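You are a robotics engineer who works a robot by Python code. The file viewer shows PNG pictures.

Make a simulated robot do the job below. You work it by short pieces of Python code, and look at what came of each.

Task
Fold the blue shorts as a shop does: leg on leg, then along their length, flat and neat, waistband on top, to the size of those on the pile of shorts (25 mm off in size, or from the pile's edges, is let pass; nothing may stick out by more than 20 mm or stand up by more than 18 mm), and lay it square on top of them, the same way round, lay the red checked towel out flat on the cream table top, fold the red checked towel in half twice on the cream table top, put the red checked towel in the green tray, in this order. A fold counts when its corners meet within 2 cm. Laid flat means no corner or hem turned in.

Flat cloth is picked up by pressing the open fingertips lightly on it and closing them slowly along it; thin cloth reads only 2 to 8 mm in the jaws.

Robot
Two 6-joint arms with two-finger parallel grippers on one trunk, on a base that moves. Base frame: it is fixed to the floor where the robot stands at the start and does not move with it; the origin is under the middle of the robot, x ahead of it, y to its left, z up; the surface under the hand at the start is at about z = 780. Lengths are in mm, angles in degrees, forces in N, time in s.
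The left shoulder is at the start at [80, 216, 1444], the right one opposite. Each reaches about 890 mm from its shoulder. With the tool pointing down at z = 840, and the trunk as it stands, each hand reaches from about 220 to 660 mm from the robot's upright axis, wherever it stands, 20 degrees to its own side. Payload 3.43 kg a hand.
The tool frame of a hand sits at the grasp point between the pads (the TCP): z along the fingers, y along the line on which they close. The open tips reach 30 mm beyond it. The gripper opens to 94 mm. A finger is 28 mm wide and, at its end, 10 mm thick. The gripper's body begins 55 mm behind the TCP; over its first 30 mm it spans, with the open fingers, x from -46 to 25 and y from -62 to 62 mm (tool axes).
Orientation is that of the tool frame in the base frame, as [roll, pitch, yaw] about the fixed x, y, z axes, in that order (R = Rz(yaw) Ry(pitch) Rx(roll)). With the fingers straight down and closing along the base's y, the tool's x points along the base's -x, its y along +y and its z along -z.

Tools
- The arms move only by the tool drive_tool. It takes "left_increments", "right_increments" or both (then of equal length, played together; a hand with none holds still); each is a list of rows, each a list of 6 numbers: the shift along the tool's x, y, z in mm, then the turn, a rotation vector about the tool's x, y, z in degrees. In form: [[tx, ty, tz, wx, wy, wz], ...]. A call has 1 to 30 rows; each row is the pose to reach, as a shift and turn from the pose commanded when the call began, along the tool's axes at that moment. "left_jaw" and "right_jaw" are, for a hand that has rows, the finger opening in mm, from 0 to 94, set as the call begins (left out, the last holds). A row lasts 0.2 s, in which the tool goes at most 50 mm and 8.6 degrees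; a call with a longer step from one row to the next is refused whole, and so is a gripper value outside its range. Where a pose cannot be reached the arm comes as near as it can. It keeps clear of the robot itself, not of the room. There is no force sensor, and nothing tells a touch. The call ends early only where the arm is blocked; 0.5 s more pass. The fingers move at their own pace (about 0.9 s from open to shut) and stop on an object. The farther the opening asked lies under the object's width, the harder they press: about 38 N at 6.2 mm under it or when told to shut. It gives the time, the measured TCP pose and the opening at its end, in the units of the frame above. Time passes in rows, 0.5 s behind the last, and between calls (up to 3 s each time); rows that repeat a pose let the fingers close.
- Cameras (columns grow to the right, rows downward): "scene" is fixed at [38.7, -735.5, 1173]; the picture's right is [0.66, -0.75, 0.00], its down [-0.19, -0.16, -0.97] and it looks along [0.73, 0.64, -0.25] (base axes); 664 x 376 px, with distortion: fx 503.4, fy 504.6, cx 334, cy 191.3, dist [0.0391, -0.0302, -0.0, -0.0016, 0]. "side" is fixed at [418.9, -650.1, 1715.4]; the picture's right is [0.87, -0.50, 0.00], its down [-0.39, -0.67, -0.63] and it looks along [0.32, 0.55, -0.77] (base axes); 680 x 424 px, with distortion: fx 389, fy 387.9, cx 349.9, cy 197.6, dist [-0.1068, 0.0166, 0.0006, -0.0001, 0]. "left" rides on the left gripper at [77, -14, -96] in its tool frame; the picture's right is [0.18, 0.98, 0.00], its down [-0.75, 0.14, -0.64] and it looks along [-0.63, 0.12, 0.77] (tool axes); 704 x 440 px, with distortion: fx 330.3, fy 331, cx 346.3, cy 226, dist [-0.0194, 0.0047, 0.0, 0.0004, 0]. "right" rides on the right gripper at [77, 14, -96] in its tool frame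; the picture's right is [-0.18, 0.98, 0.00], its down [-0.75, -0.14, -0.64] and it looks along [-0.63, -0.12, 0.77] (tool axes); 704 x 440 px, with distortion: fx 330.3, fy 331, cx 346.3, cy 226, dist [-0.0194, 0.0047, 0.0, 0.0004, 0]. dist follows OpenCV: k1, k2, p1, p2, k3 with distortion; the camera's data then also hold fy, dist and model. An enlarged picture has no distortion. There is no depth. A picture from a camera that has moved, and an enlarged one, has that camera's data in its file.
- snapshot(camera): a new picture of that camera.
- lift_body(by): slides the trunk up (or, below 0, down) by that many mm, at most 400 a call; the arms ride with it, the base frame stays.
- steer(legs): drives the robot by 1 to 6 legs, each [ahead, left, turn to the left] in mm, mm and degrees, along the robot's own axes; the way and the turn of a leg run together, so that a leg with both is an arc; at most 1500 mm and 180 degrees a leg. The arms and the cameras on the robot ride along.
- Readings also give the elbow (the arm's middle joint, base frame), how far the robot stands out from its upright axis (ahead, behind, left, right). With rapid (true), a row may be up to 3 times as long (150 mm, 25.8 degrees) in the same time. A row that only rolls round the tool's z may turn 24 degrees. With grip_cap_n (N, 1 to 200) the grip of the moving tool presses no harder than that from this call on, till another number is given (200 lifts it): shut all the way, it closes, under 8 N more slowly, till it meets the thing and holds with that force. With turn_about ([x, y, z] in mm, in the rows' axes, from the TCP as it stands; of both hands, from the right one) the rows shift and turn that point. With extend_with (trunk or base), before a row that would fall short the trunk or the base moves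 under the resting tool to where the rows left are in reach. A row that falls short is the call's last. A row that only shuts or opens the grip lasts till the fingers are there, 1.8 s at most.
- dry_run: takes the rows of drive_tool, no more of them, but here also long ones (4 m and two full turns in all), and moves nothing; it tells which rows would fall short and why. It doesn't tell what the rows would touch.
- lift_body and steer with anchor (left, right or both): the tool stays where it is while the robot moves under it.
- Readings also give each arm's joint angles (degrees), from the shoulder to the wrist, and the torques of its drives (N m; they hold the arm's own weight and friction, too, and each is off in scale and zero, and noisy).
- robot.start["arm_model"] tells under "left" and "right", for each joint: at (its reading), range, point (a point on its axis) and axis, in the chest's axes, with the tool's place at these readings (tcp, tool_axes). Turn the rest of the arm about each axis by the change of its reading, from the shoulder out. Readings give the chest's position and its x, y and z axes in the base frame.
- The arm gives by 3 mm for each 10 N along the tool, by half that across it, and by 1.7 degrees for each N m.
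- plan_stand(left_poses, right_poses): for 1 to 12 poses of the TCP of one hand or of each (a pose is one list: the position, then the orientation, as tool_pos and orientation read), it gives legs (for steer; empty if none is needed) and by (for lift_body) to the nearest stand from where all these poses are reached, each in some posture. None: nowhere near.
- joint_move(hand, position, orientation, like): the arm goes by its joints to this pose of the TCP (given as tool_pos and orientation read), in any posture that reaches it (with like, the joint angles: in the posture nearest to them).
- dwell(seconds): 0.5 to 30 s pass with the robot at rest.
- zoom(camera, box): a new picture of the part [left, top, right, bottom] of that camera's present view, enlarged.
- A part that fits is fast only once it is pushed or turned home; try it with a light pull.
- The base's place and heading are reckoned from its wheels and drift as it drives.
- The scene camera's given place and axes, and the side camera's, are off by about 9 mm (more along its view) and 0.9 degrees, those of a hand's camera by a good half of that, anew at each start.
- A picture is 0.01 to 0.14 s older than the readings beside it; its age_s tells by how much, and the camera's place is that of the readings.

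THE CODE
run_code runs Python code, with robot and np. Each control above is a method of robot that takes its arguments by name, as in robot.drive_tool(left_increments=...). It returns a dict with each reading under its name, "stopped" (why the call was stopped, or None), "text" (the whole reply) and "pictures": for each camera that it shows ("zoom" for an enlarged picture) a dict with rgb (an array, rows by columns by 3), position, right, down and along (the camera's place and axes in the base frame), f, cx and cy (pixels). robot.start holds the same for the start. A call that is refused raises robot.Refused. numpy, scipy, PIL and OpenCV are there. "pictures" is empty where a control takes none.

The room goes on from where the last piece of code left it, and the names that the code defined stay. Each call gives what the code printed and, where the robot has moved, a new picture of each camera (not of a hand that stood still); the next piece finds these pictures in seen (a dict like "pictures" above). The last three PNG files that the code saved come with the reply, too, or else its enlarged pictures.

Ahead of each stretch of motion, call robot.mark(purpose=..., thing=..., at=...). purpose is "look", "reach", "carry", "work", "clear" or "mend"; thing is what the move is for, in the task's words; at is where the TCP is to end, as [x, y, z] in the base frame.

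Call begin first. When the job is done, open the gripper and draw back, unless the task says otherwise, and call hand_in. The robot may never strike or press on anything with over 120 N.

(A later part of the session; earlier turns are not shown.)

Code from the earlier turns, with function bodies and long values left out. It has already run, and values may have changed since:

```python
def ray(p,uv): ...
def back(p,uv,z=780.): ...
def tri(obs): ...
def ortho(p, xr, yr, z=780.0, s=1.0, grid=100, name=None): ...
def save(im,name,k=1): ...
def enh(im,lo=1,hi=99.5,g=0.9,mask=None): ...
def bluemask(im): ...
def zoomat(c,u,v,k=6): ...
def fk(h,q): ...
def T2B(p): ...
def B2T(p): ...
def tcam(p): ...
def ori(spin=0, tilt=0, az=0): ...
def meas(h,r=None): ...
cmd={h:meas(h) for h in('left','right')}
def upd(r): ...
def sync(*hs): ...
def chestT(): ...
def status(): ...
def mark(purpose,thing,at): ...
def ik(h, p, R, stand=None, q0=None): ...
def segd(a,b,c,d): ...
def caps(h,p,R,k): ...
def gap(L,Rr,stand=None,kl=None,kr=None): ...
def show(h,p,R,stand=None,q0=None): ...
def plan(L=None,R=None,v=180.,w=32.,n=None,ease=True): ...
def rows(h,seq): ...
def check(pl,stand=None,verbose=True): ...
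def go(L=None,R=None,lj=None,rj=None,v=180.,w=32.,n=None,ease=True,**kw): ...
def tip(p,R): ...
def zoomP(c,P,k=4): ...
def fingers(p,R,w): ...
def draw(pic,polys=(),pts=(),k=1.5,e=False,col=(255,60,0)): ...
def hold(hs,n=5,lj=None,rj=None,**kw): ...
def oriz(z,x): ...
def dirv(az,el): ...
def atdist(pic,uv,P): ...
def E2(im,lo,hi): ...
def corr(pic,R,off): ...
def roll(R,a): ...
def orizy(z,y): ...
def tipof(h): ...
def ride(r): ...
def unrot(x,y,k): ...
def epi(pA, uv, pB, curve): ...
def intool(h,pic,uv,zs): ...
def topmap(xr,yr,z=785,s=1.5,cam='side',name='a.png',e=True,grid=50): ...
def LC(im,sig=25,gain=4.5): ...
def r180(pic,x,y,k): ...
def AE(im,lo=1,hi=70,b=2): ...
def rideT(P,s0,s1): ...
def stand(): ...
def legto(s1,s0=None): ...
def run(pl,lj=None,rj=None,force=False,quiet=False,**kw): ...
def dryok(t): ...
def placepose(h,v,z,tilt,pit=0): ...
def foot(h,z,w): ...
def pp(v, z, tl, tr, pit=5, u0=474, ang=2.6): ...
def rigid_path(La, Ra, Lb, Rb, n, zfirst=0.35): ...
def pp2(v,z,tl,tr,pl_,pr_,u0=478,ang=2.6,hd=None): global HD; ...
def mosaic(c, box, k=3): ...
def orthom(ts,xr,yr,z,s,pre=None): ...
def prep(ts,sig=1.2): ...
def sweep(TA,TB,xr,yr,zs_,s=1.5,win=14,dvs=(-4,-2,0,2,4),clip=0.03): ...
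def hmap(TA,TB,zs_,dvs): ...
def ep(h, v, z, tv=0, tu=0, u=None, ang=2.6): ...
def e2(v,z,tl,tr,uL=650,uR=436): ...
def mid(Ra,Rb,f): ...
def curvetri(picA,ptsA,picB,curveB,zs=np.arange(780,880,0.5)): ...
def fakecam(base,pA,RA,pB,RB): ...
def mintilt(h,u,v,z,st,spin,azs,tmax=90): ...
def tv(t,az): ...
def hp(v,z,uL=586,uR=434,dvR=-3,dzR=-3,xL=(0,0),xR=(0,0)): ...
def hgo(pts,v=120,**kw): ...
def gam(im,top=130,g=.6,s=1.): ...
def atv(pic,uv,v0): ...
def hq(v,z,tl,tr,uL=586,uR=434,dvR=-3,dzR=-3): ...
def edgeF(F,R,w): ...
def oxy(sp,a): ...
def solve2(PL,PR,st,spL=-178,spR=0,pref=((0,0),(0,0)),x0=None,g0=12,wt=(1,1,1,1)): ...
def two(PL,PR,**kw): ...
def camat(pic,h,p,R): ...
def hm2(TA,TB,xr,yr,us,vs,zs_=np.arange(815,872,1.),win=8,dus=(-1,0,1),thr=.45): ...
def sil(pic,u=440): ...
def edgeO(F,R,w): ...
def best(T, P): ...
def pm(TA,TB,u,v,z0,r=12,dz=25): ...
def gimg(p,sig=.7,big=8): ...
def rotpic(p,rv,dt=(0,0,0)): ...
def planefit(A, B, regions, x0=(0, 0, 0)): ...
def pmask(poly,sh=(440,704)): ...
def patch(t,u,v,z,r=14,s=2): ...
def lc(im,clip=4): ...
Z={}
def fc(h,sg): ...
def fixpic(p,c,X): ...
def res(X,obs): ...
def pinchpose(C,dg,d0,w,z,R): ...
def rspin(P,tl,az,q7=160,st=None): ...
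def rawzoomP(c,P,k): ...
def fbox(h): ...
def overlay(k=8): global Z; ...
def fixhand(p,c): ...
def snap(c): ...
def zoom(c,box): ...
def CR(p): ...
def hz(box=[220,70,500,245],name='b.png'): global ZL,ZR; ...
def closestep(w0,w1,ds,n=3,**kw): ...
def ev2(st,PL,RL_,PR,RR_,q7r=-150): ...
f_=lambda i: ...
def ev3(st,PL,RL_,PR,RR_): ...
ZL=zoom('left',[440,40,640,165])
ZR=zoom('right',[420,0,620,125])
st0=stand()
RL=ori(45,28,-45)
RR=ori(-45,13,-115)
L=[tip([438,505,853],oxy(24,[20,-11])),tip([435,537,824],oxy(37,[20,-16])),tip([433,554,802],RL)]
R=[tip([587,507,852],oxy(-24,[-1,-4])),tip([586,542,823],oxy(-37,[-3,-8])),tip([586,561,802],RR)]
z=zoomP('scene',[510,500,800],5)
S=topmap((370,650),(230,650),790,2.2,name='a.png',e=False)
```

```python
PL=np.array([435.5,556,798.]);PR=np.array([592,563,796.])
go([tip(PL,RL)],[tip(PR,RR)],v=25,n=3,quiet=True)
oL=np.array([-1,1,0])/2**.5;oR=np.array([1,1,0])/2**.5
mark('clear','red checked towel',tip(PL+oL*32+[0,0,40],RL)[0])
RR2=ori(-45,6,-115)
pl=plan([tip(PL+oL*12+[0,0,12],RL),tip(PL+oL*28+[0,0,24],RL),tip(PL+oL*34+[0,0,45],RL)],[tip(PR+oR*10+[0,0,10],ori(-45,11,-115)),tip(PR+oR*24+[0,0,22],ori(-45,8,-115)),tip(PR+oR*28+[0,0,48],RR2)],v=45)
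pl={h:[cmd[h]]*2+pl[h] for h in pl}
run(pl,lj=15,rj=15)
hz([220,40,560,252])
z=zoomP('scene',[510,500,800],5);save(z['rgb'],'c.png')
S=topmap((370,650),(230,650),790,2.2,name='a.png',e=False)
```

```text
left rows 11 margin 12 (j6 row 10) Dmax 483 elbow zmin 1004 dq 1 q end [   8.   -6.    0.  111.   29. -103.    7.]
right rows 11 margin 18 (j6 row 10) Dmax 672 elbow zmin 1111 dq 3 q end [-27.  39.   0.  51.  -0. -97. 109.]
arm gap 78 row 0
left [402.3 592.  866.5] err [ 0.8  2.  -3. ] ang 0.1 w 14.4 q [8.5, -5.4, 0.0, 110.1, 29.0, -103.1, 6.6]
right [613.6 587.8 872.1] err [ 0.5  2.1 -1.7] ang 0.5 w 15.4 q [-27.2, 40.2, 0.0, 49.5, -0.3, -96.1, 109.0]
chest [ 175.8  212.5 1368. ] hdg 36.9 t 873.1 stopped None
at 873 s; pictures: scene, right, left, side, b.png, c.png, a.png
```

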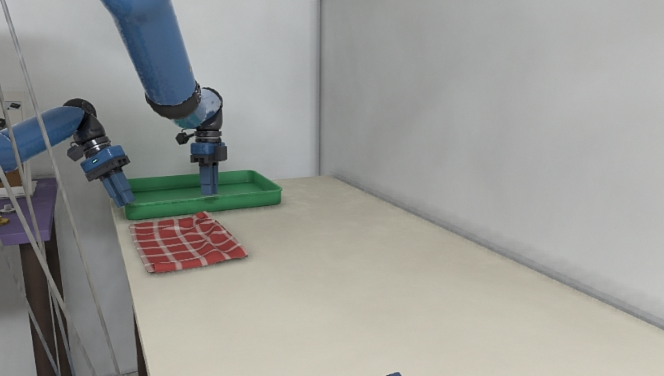

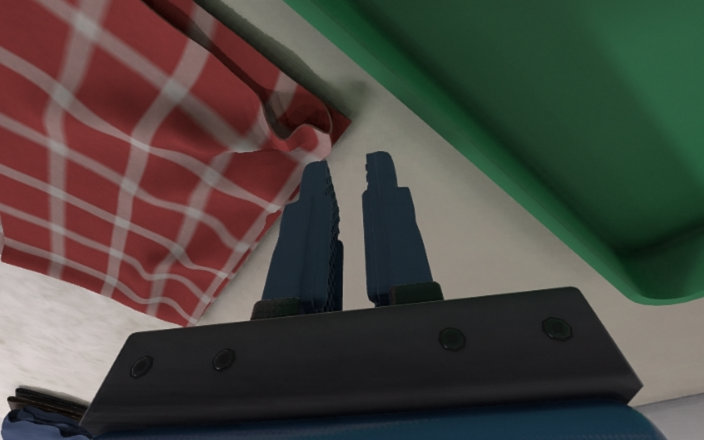

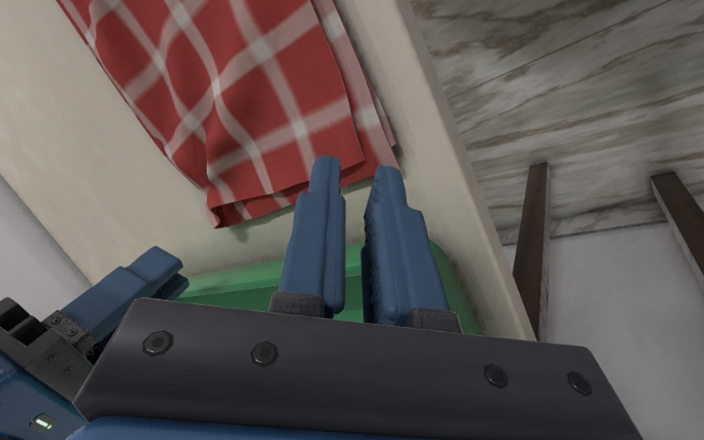

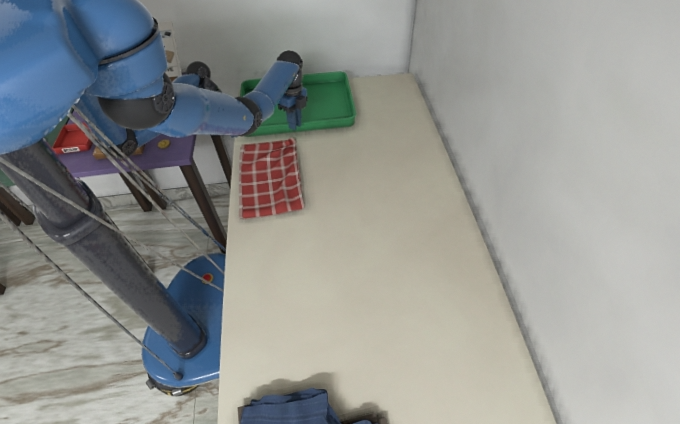

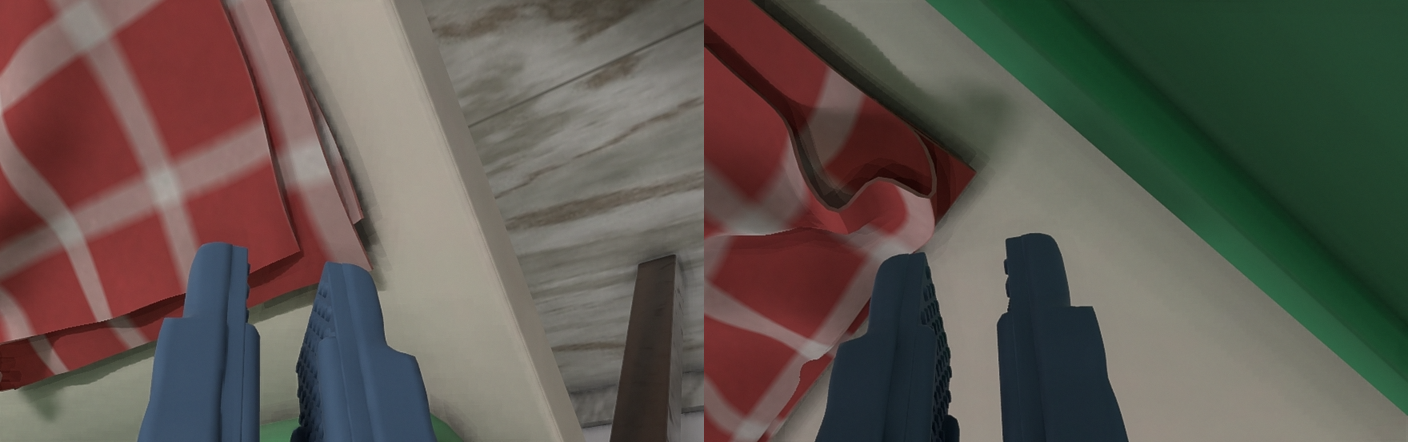

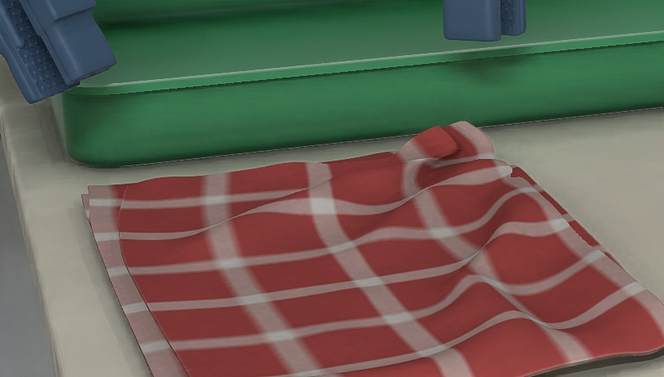

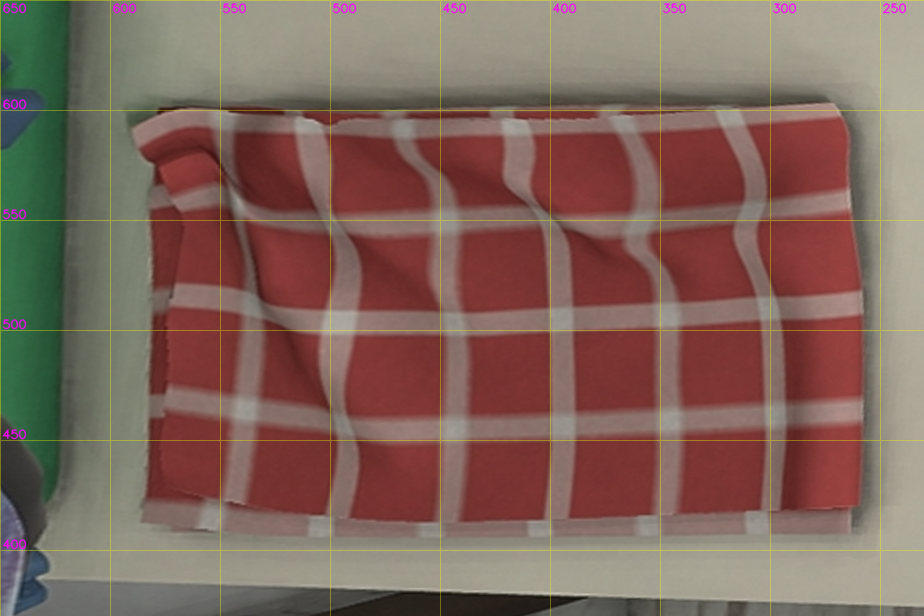

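```python
ZL=zoom('left',[320,110,440,200]);save(ZL['rgb'],'b.png')
S=zoomP('side',[440,560,790],6);Z=zoomP('scene',[440,560,790],6);save(np.hstack([S['rgb'][:376],Z['rgb']]),'c.png')
ZR=zoom('right',[220,70,380,190]);save(ZR['rgb'],'a.png')
```

```text
Traceback (most recent call last):
  File "code417", line 2, in <module>
    S=zoomP('side',[440,560,790],6);Z=zoomP('scene',[440,560,790],6);save(np.hstack([S['rgb'][:376],Z['rgb']]),'c.png')
                                                                          ~~~~~~~~~^^^^^^^^^^^^^^^^^^^^^^^^^^^
ValueError: all the input array dimensions except for the concatenation axis must match exactly, but along dimension 0, the array at index 0 has size 376 and the array at index 1 has size 377
at 873 s; pictures: b.png
```

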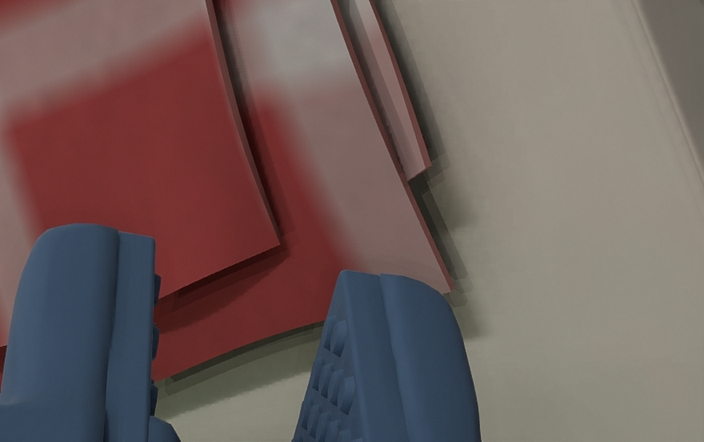

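```python
S=zoomP('side',[440,560,790],6);Z=zoomP('scene',[440,560,790],6);save(np.hstack([S['rgb'][:370],Z['rgb'][:370]]),'c.png')
ZR=zoom('right',[220,70,380,190]);save(ZR['rgb'],'a.png')
for uv in [(280,245),(452,291),(431,165)]:
    print([np.round(back(ZL,uv,zz_),1) for zz_ in (785,790,795,800)])
```

```text
[array([435. , 581.4, 785. ]), array([431.9, 580.7, 790. ]), array([428.8, 580. , 795. ]), array([425.6, 579.2, 800. ])]
[array([416.6, 595.1, 785. ]), array([414., 594., 790.]), array([411.4, 592.9, 795. ]), array([408.8, 591.8, 800. ])]
[array([411.8, 580.3, 785. ]), array([409.3, 579.6, 790. ]), array([406.8, 578.9, 795. ]), array([404.4, 578.2, 800. ])]
at 873 s; pictures: c.png, a.png
```

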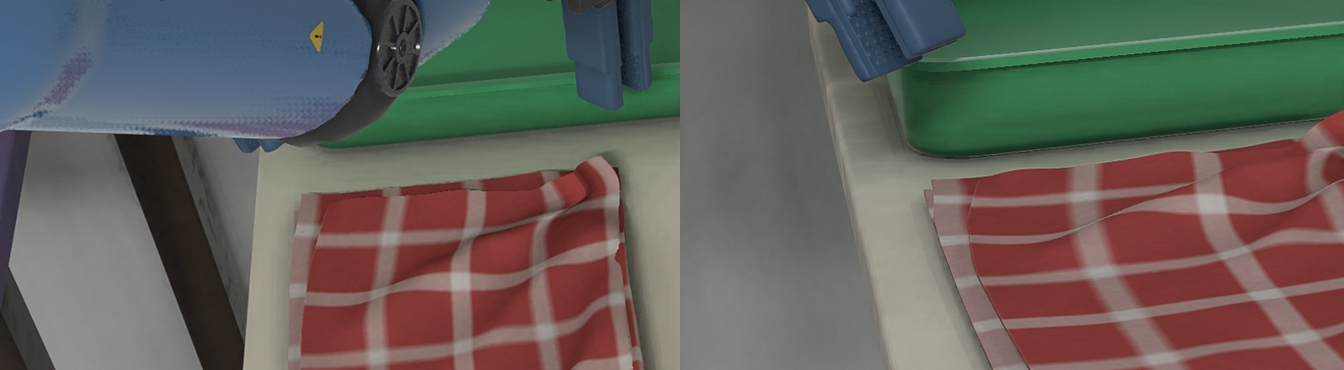

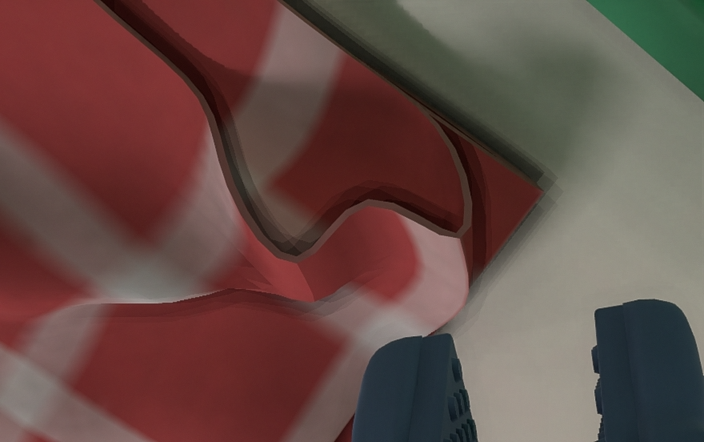

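```python
K={}
for n,a_,b_,c_ in (('B',(280,245),(322,197),(297,183)),('A',(452,291),(301,193),(252,180)),('C',(431,165),(295,209),(245,190))):
    K[n]=tri([(ZL,a_),(S,b_),(Z,c_)]);print(n,K[n], tri([(S,b_),(Z,c_)])[0])
S2=zoomP('side',[570,560,800],6);Z2=zoomP('scene',[570,560,800],6);save(np.hstack([S2['rgb'][:370],Z2['rgb'][:370]]),'c.png')
ZL2=zoom('left',[170,150,290,240]);save(ZL2['rgb'],'b.png')
```

```text
B (array([427.9, 579.5, 791.3]), [2.8, 2.7, 2.0]) [426.7 579.6 790.2]
A (array([413. , 592.6, 788.2]), [2.4, 2.8, 0.7]) [412.4 586.1 790.8]
C (array([408.9, 578.6, 788.3]), [1.6, 2.3, 1.1]) [408.6 572.9 790.8]
at 873 s; pictures: c.png, b.png
```

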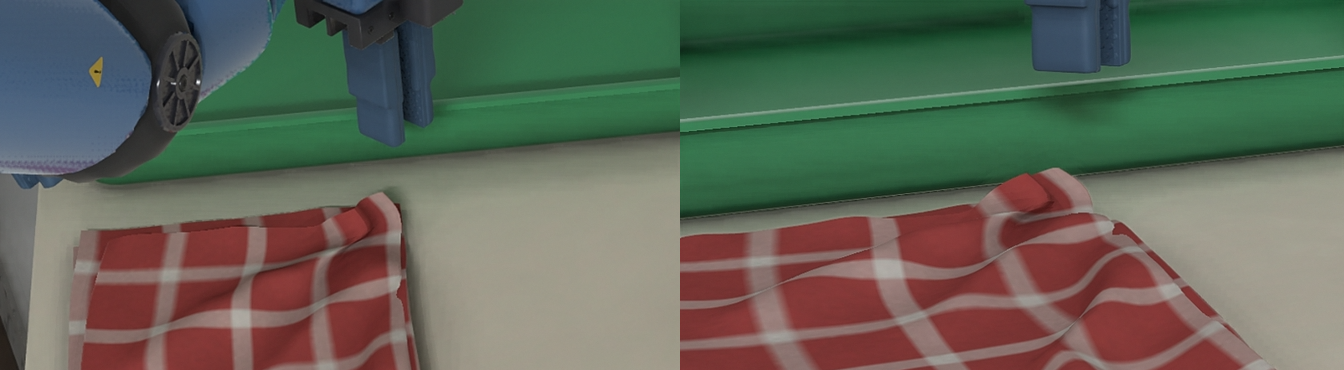

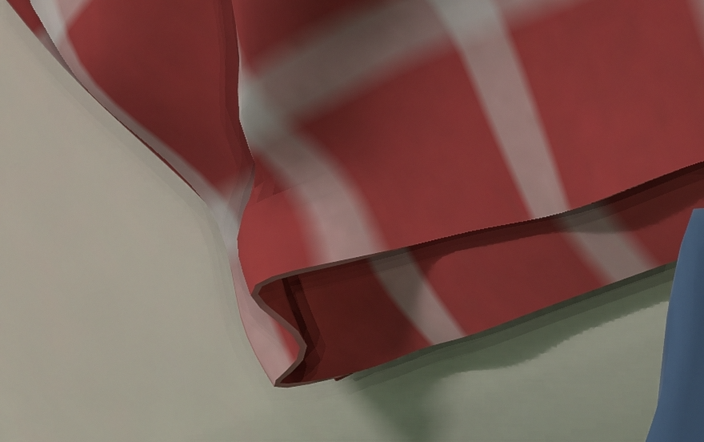

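```python
print('ruck',tri([(ZR,(295,258)),(ZL2,(255,290)),(S2,(357,207)),(Z2,(350,175))]))
print('ruck',tri([(ZR,(295,258)),(ZL2,(255,290))]))
print('valley',tri([(ZR,(365,203)),(ZL2,(303,350))]))
print('nose',tri([(ZR,(462,236)),(ZL2,(277,385))]),tri([(ZR,(462,236)),(S2,(383,192)),(Z2,(380,169))]))
print('lower',back(ZR,(541,190),784),back(ZL2,(337,379),784))
print(robot.start['arm_model']['left'] if 0 else [ (j['range']) for j in robot.start['arm_model']['left']['joints']] if 'joints' in robot.start['arm_model']['left'] else robot.start['arm_model']['left'])
```

```text
ruck (array([577.5, 561.9, 805.3]), [1.1, 0.5, 0.6, 0.6])
ruck (array([578.6, 561.7, 804.4]), [0.2, 0.2])
valley (array([582.9, 574.3, 801.1]), [0.2, 0.2])
nose (array([597.1, 578.1, 800.7]), [0.1, 0.1]) (array([594.6, 578.1, 801.4]), [2.4, 1.9, 0.9])
lower [605.8 583.4 784. ] [606.5 584.3 784. ]
{'at': [-5.86, 28.92, 0.0, 82.96, 0.02, -111.87, 5.96], 'range': [[-107.0, 107.0], [-66.0, 124.0], [0.0, 0.0], [2.0, 147.0], [-164.0, 164.0], [-115.0, 115.0], [-172.0, 172.0]], 'point': [[79.6, 215.7, 102.1], [79.6, 215.7, 0.2], [131.9, 210.3, -94.9], [286.3, 194.5, -299.1], [393.8, 183.4, -295.5], [593.1, 163.0, -215.0], [593.2, 162.9, -285.0]], 'axis': [[-0.0003, 0.0, 1.0], [-0.1021, -0.9948, 0.0], [0.0, 0.0, 0.0], [-0.1021, -0.9948, 0.0], [-0.923, 0.0948, -0.373], [-0.1023, -0.9948, 0.0003], [-0.0004, 0.0004, 1.0]], 'slides': [False, False, False, False, False, False, False], 'tcp': [593.2, 162.9, -420.0], 'tool_axes': [[-1.0, -0.0016, -0.0004], [-0.0016, 1.0, -0.0004], [0.0004, -0.0004, -1.0]]}
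at 873 s; pictures: none, as the robot has not moved
```

```python
RL=ori(45,6,-45);RR=ori(-45,5,-115)
L=[tip([440,570,815],ori(45,13,-45)),tip([452,564,798],RL),tip([452,564,793],RL)]
R=[tip([598,573,822],RR),tip([598,573,804],RR),tip([604,577,789],RR)]
mark('mend','red checked towel: smooth the top ply so that the corners meet',L[-1][0])
go(L,R,lj=0,rj=0,v=40)
hz([220,70,500,245])
z=zoomP('scene',[510,560,800],6);save(z['rgb'],'c.png')
```

```text
left rows 12 margin 12 (j6 row 0) Dmax 494 elbow zmin 1004 dq 3 q end [-12.   0.   0. 100.   6. -98.  21.]
right rows 12 margin 18 (j6 row 1) Dmax 661 elbow zmin 1094 dq 3 q end [-27.  39.   0.  43.  -0. -86. 109.]
arm gap 30 row 8
left [451.8 568.  820.4] err [ 2.   1.8 -2.4] ang 0.4 w 0.0 q [-12.0, 0.4, 0.0, 99.7, 6.1, -98.1, 20.9]
right [606.  580.8 818. ] err [ 0.9  1.4 -0.9] ang 0.6 w 0.0 q [-27.6, 39.9, 0.0, 40.1, -0.3, -85.4, 109.5]
chest [ 175.9  212.6 1368. ] hdg 36.9 t 875.9 stopped None
at 876 s; pictures: scene, right, left, side, b.png, c.png
```

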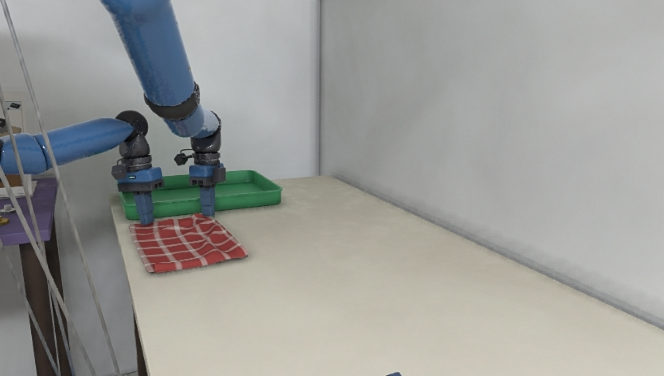

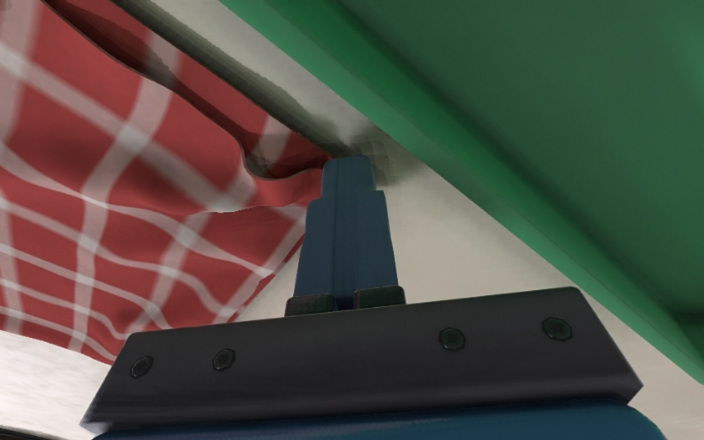

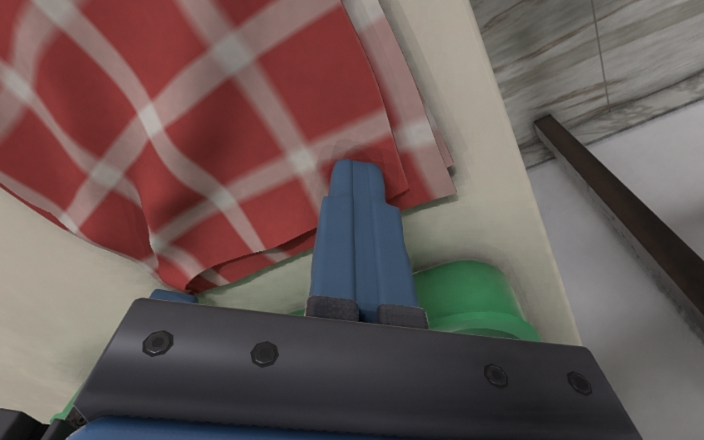

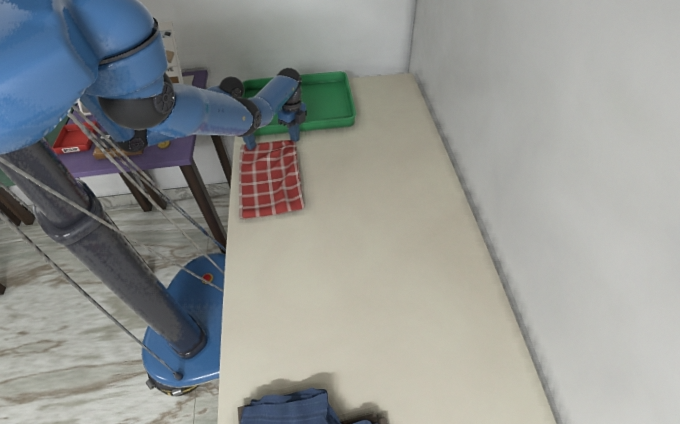

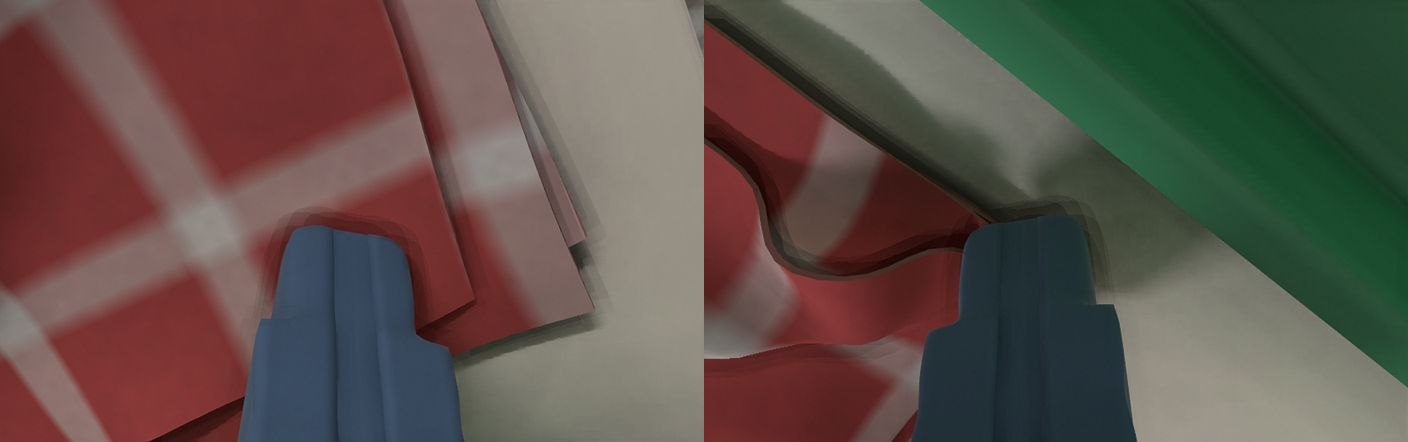

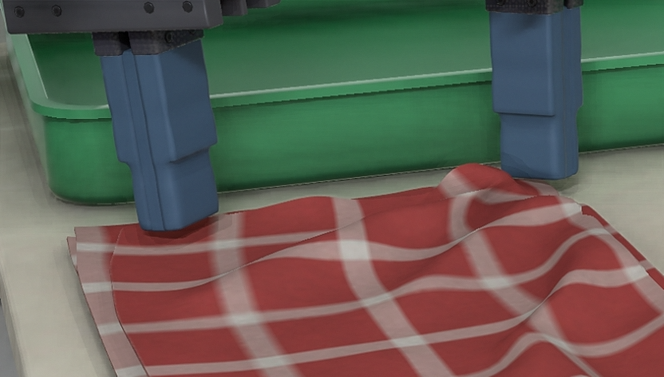

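```python
L=[tip([452,564,788],RL),tip([447,564.5,787.5],RL),tip([437,566,787.5],RL)]
R=[tip([604,577,785],RR)]*3
go(L,R,v=16)
hz([220,70,500,245])
z=zoomP('scene',[510,560,800],6);save(z['rgb'],'c.png')
```

```text
left rows 8 margin 17 (j6 row 0) Dmax 497 elbow zmin 1005 dq 1 q end [-11.  -2.   0. 102.   6. -98.  20.]
right rows 8 margin 29 (j6 row 0) Dmax 663 elbow zmin 1109 dq 2 q end [-28.  39.   0.  41.  -0. -85. 109.]
arm gap 36 row 1
left [434.9 569.1 816.3] err [ 0.1  0.9 -1. ] ang 0.4 w 0.0 q [-10.6, -1.6, 0.0, 101.0, 6.2, -97.5, 19.5]
right [605.4 582.8 812.8] err [ 0.3  3.4 -2.1] ang 0.6 w 0.0 q [-27.6, 40.3, 0.0, 38.5, -0.2, -84.3, 109.5]
chest [ 175.5  212.2 1368. ] hdg 36.9 t 877.8 stopped None
at 878 s; pictures: scene, right, left, side, b.png, c.png
```

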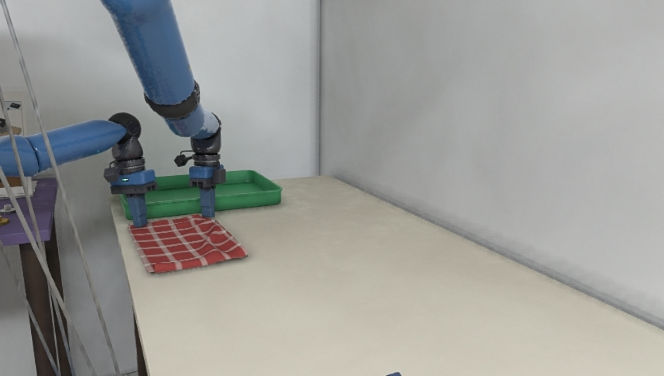

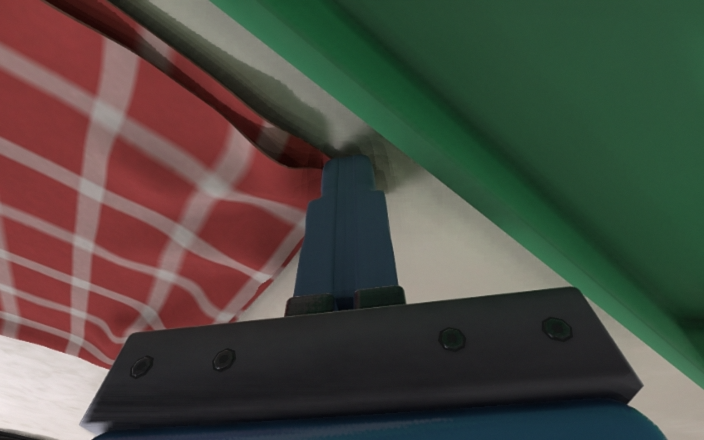

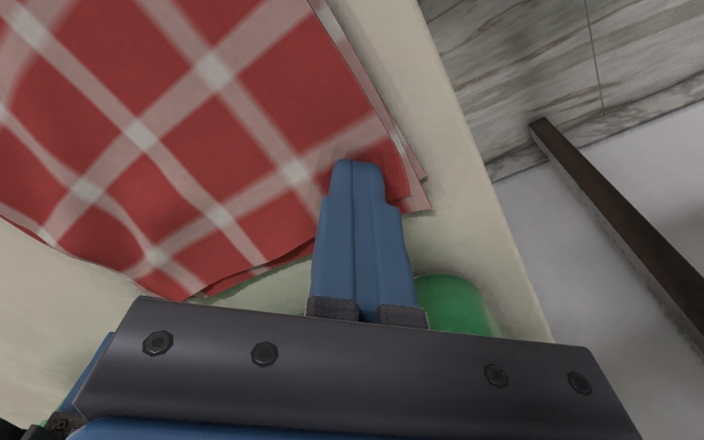

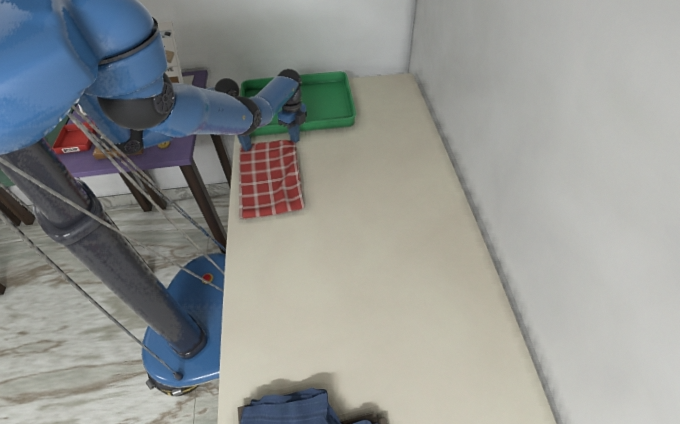

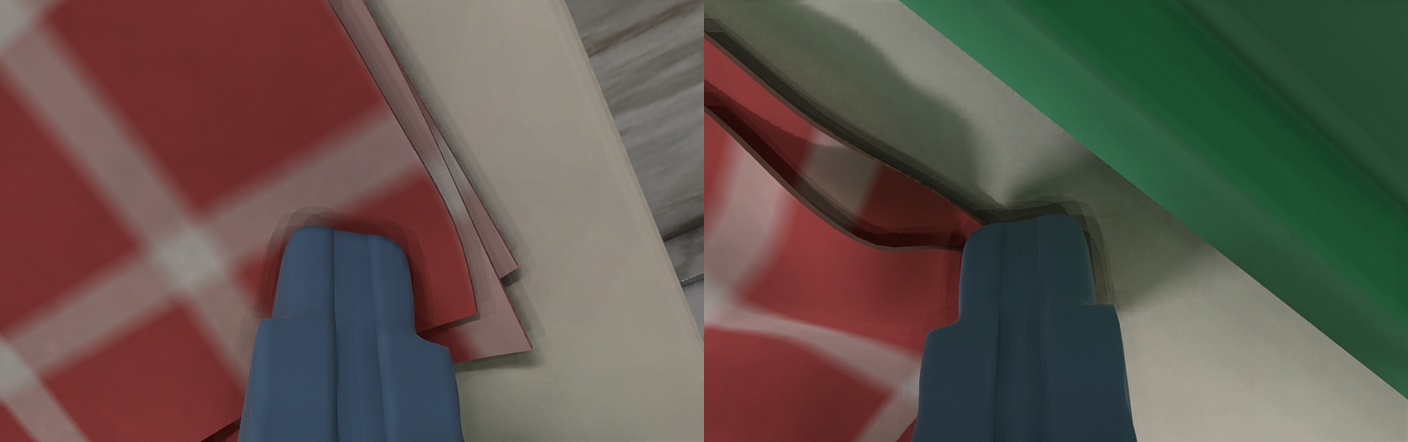

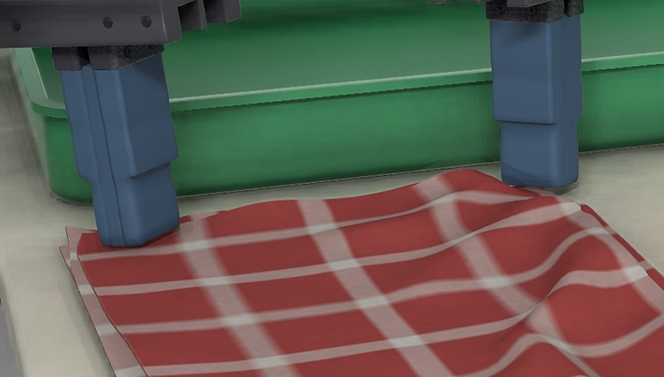

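```python
R=[tip([601,575,802],RR),tip([586,568,806],RR),tip([580,564,798],RR),tip([580,564,784.5],RR)]
mark('mend','red checked towel: press the far corner flat',R[-1][0])
go(None,R,v=45)
hz([220,70,500,245])
z=zoomP('scene',[510,560,800],6);save(z['rgb'],'c.png')
```

```text
right rows 8 margin 22 (j6 row 4) Dmax 660 elbow zmin 1083 dq 5 q end [-29.  33.   0.  52.   0. -90. 111.]
arm gap 28 row 6
left [434.5 568.6 816.5] err [-0.2  0.4 -0.8] ang 0.3 w 0.0 q [-10.6, -1.6, 0.0, 101.0, 6.1, -97.5, 19.5]
right [580.2 568.1 815.6] err [-0.9  1.8  1.2] ang 0.4 w 0.0 q [-29.2, 33.8, 0.0, 50.5, -0.1, -89.6, 111.1]
chest [ 174.1  211.2 1369.4] hdg 36.9 t 879.8 stopped None
at 880 s; pictures: scene, right, side, b.png, c.png
```

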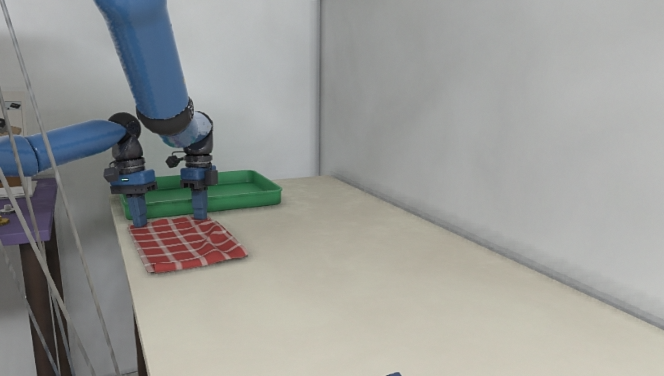

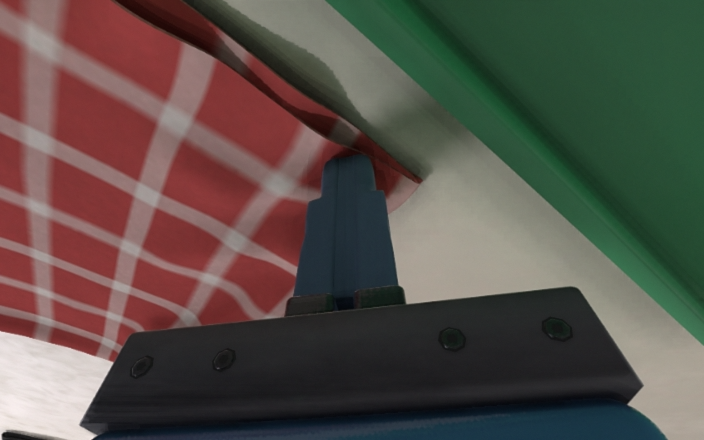

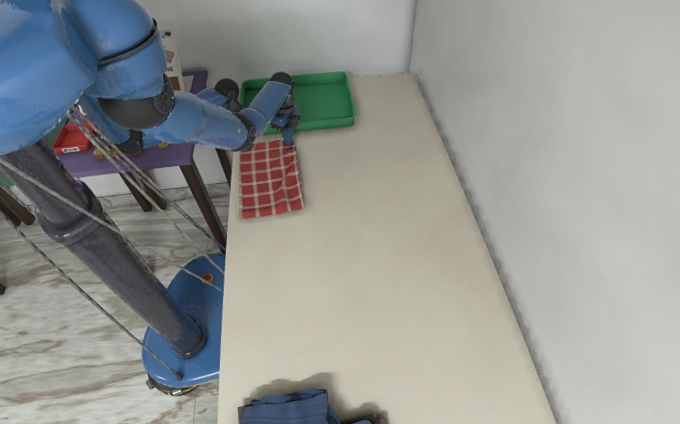

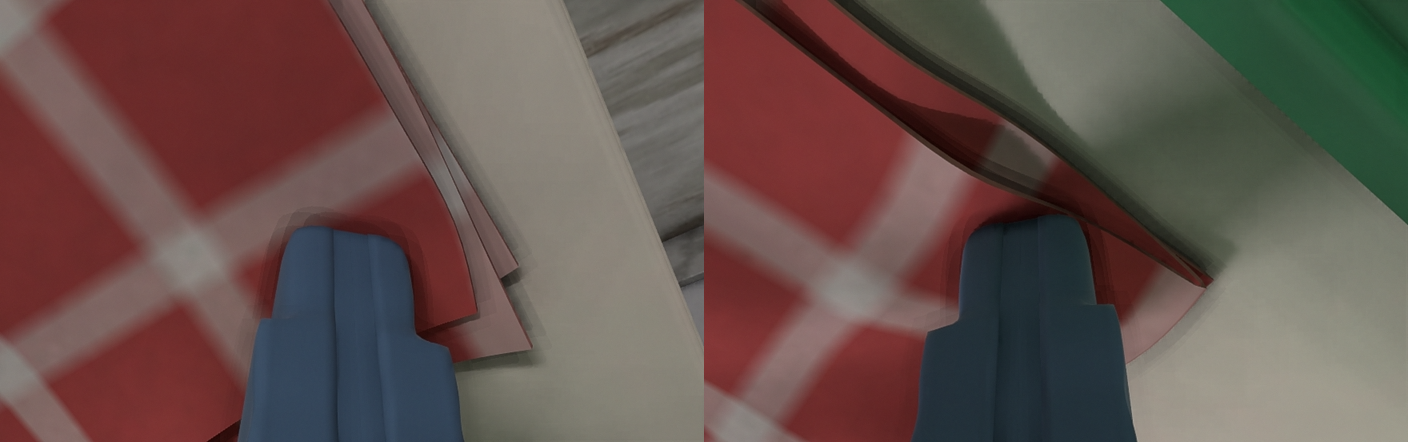

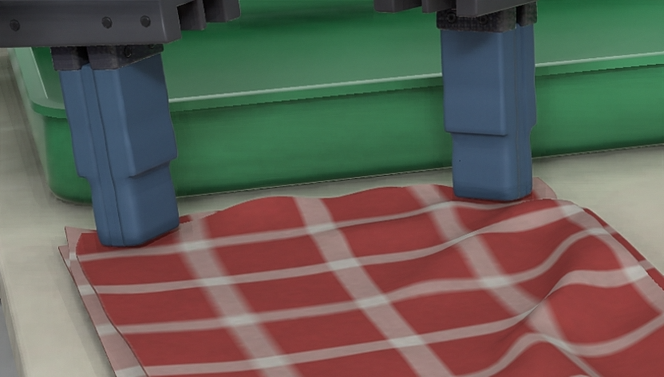

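```python
def ev4(st,PL,RL_,PR,RR_,ql=-100,qr=130):
    L=tip(PL,RL_);R_=tip(PR,RR_);kl=ik('left',*L,st,[-10,20,0,80,0,-80,ql]);kr=ik('right',*R_,st,[-20,30,0,60,0,-80,qr])
    print('L',np.round(kl['q']),'m%.0f D%.0f'%(kl['margin'],kl['D']),'R',np.round(kr['q']),'m%.0f D%.0f'%(kr['margin'],kr['D']),'gap %.0f'%gap(L,R_,kl=kl,kr=kr))
for zc in (1368,1300):
  st=(175,212,zc,37)
  print('--',zc)
  for a in ([45,25],[55,25],[60,40]):
    print('far',a,end=' ');ev4(st,[775,830,1090],oxy(-90,[a[0],a[1]-15]),[775,678,1090],oxy(-90,[a[0],a[1]+10]))
  for a in ([35,15],[45,15]):
    print('mid',a,end=' ');ev4(st,[620,830,945],oxy(-90,[a[0],a[1]-15]),[620,678,945],oxy(-90,[a[0],a[1]+10]))
  for a in ([15,10],[25,10]):
    print('end',a,end=' ');ev4(st,[460,830,800],oxy(-110,[a[0],a[1]-15]),[460,678,800],oxy(-70,[a[0],a[1]+10]))
```

```text
-- 1368
far [45, 25] L [  -1.   52.    0.   59.   18.  -68. -126.] m46 D628 R [-25.  35.   0.  85. -22. -67. 150.] m22 D553 gap 58
far [55, 25] L [   0.   46.    0.   64.   26.  -61. -130.] m42 D615 R [-28.  32.   0.  84. -34. -60. 156.] m16 D557 gap 57
far [60, 40] L [  -3.   39.    0.   72.   14.  -47. -127.] m45 D594 R [-26.  26.   0.  86. -36. -40. 164.] m8 D550 gap 49
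mid [35, 15] L [  10.   34.    0.   72.   25.  -81. -135.] m34 D594 R [-39.  27.   0.  80. -28. -73. 166.] m6 D570 gap 61
mid [45, 15] L [  12.   29.    0.   75.   34.  -74. -140.] m32 D586 R [-43.  26.   0.  77. -40. -70. 173.] m-1 D580 gap 58
end [15, 10] L [  18.   26.    0.   65.   15.  -86. -166.] m6 D613 R [-49.  27.   0.  61. -15. -67. 160.] m12 D623 gap 44
end [25, 10] L [  22.   22.    0.   69.   24.  -82. -170.] m2 D604 R [-54.  27.   0.  58. -27. -67. 167.] m5 D632 gap 31
-- 1300
far [45, 25] L [  -1.   56.    0.   63.   17.  -76. -123.] m39 D619 R [-25.  40.   0.  89. -21. -75. 147.] m25 D539 gap 58
far [55, 25] L [   0.   50.    0.   69.   24.  -69. -126.] m46 D603 R [-28.  37.   0.  89. -31. -68. 150.] m22 D539 gap 57
far [60, 40] L [  -3.   43.    0.   78.   12.  -57. -124.] m48 D577 R [-26.  29.   0.  92. -30. -49. 156.] m16 D525 gap 49
mid [35, 15] L [  10.   37.    0.   79.   25.  -90. -131.] m25 D571 R [-39.  30.   0.  87. -27. -83. 161.] m11 D544 gap 60
mid [45, 15] L [  12.   32.    0.   83.   33.  -83. -134.] m32 D560 R [-43.  28.   0.  86. -38. -78. 165.] m7 D550 gap 59
end [15, 10] L [  18.   26.    0.   77.   15.  -98. -162.] m10 D578 R [-49.  26.   0.  74. -14. -80. 156.] m16 D587 gap 30
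end [25, 10] L [  22.   22.    0.   81.   24.  -93. -165.] m7 D567 R [-54.  26.   0.  72. -25. -78. 161.] m11 D594 gap 27
at 880 s; pictures: none, as the robot has not moved
```

```python
st=(175,212,1368,37)
for zz_,aL,aR in ((850,[15,-5],[0,0]),(950,[25,0],[10,8]),(1050,[35,5],[20,15]),(1145,[45,10],[30,28]),(1145,[50,0],[25,35])):
    print(zz_,end=' ');ev4(st,[434,560,zz_],oxy(0,aL),[586,560,zz_],oxy(0,aR),0,60)
def pair(c,phi,z,w=152):
    d=np.array([np.cos(np.radians(phi)),np.sin(np.radians(phi)),0]);C=np.array([c[0],c[1],z],float);return C-d*w/2,C+d*w/2
for c,phi,aL,aR in (((570,600),-25,[48,10],[32,32]),((650,670),-55,[48,10],[38,36]),((730,730),-80,[48,10],[43,36]),((780,754),-90,[48,10],[45,35])):
    a,b=pair(c,phi,1145);print(c,end=' ');ev4(st,a,oxy(phi,aL),b,oxy(phi,aR),phi,60-phi)
```

```text
850 L [ -8.  -7.   0. 117.  12. -99. -26.] m16 D421 R [ -28.   28.    0.   73.    0. -100.   65.] m15 D592 gap 29
950 L [  -7.   -9.    0.  135.   12. -104.  -24.] m11 D331 R [ -31.   24.    0.   96.   -7. -109.   65.] m6 D510 gap 26
1050 L [  -7.   -5.    0.  150.   13. -111.  -21.] m-3 D253 R [ -34.   26.    0.  111.  -15. -115.   62.] m0 D448 gap 19
1145 L [  -7.    5.    0.  160.   14. -120.  -17.] m-13 D194 R [ -37.   27.    0.  124.  -22. -113.   59.] m2 D385 gap 16
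1145 L [   4.    3.    0.  158.   34. -115.  -14.] m-11 D206 R [ -33.   24.    0.  128.  -11. -110.   62.] m5 D367 gap 33
(570, 600) L [  -0.   12.    0.  144.   20. -109.  -47.] m3 D282 R [ -30.   26.    0.  122.  -16. -105.   82.] m10 D397 gap 31
(650, 670) L [  2.  28.   0. 116.  21. -98. -83.] m17 D424 R [-27.  28.   0. 112. -16. -90. 111.] m25 D443 gap 53
(730, 730) L [   1.   44.    0.   85.   19.  -83. -112.] m32 D554 R [-26.  35.   0.  98. -19. -79. 137.] m35 D505 gap 62
(780, 754) L [  -1.   54.    0.   63.   19.  -72. -124.] m43 D619 R [-24.  39.   0.  88. -20. -73. 147.] m25 D543 gap 61
at 880 s; pictures: none, as the robot has not moved
```

```python
for c,zz_,phi,aL,aR in (((510,555),850,0,[15,-3],[0,0]),((530,540),950,-8,[27,2],[12,8]),((565,530),1050,-20,[38,5],[23,16]),((605,545),1150,-38,[48,10],[35,27]),((680,640),1160,-62,[48,10],[40,33]),((760,735),1155,-85,[48,10],[45,35])):
    a,b=pair(c,phi,zz_);print(c,end=' ');ev4(st,a,oxy(phi,aL),b,oxy(phi,aR),phi,60-phi)
```

```text
(510, 555) L [-10.  -8.   0. 118.  10. -98. -25.] m17 D416 R [ -28.   27.    0.   74.    0. -101.   65.] m14 D588 gap 29
(530, 540) L [ -12.   -8.    0.  134.    9. -100.  -29.] m13 D336 R [ -28.   20.    0.  101.   -8. -109.   70.] m6 D489 gap 27
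(565, 530) L [ -13.    0.    0.  142.   10. -105.  -38.] m5 D294 R [ -26.   20.    0.  119.  -14. -114.   75.] m1 D411 gap 25
(605, 545) L [ -12.   15.    0.  141.   11. -108.  -55.] m6 D297 R [ -25.   23.    0.  130.  -18. -111.   87.] m4 D356 gap 32
(680, 640) L [ -4.  31.   0. 113.  16. -97. -86.] m18 D437 R [-24.  29.   0. 116. -17. -94. 114.] m21 D426 gap 49
(760, 735) L [  -1.   49.    0.   75.   18.  -79. -117.] m36 D585 R [-25.  37.   0.  94. -20. -77. 141.] m31 D519 gap 59
at 880 s; pictures: none, as the robot has not moved
```

```python
RL=ori(45,8,-45);RR=ori(-45,8,-135)
show('right',*tip([596.5,574.5,781],RR))
L=[tip([437,566,800],cmd['left'][1]),tip([431,568,817],RL),tip([421,571,826],RL)]
R=[tip([580,564,798],cmd['right'][1]),tip([586,568,817],RR),tip([596,574,826],RR)]
mark('clear','red checked towel',L[-1][0])
pl=plan(L,R,v=45)
run({h:pl[h][:3] for h in pl},quiet=True) if False else None
run(pl,quiet=False)
r=robot.dwell(seconds=2.0);upd(r)
hz([220,70,500,245])
z=zoomP('scene',[500,560,800],6);save(z['rgb'],'c.png')
S=topmap((370,650),(230,650),788,2.2,name='a.png',e=False)
```

```text
right [599. 577. 811.] q [-27.  42.   0.  34.   3. -84. 108.] margin 31(j6) D 672 elbow z 1126 OK
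left rows 7 margin 11 (j6 row 6) Dmax 488 elbow zmin 1006 dq 2 q end [  -8.   -3.    0.  109.    8. -104.   18.]
right rows 7 margin 19 (j6 row 4) Dmax 649 elbow zmin 1086 dq 2 q end [-27.  38.   0.  49.   3. -95. 109.]
arm gap 28 row 1
left [420.6 576.7 854. ] err [ 2.5  2.8 -1.7] ang 0.2 w 0.0 q [-7.3, -3.2, 0.0, 109.4, 8.2, -103.9, 17.4]
right [599.  579.1 853.1] err [ 0.   2.2 -2.6] ang 0.3 w 0.0 q [-27.0, 38.5, 0.0, 49.0, 2.5, -95.5, 108.9]
chest [ 175.5  213.2 1367.9] hdg 36.9 t 881.6 stopped None
at 884 s; pictures: scene, right, left, side, b.png, c.png, a.png
```

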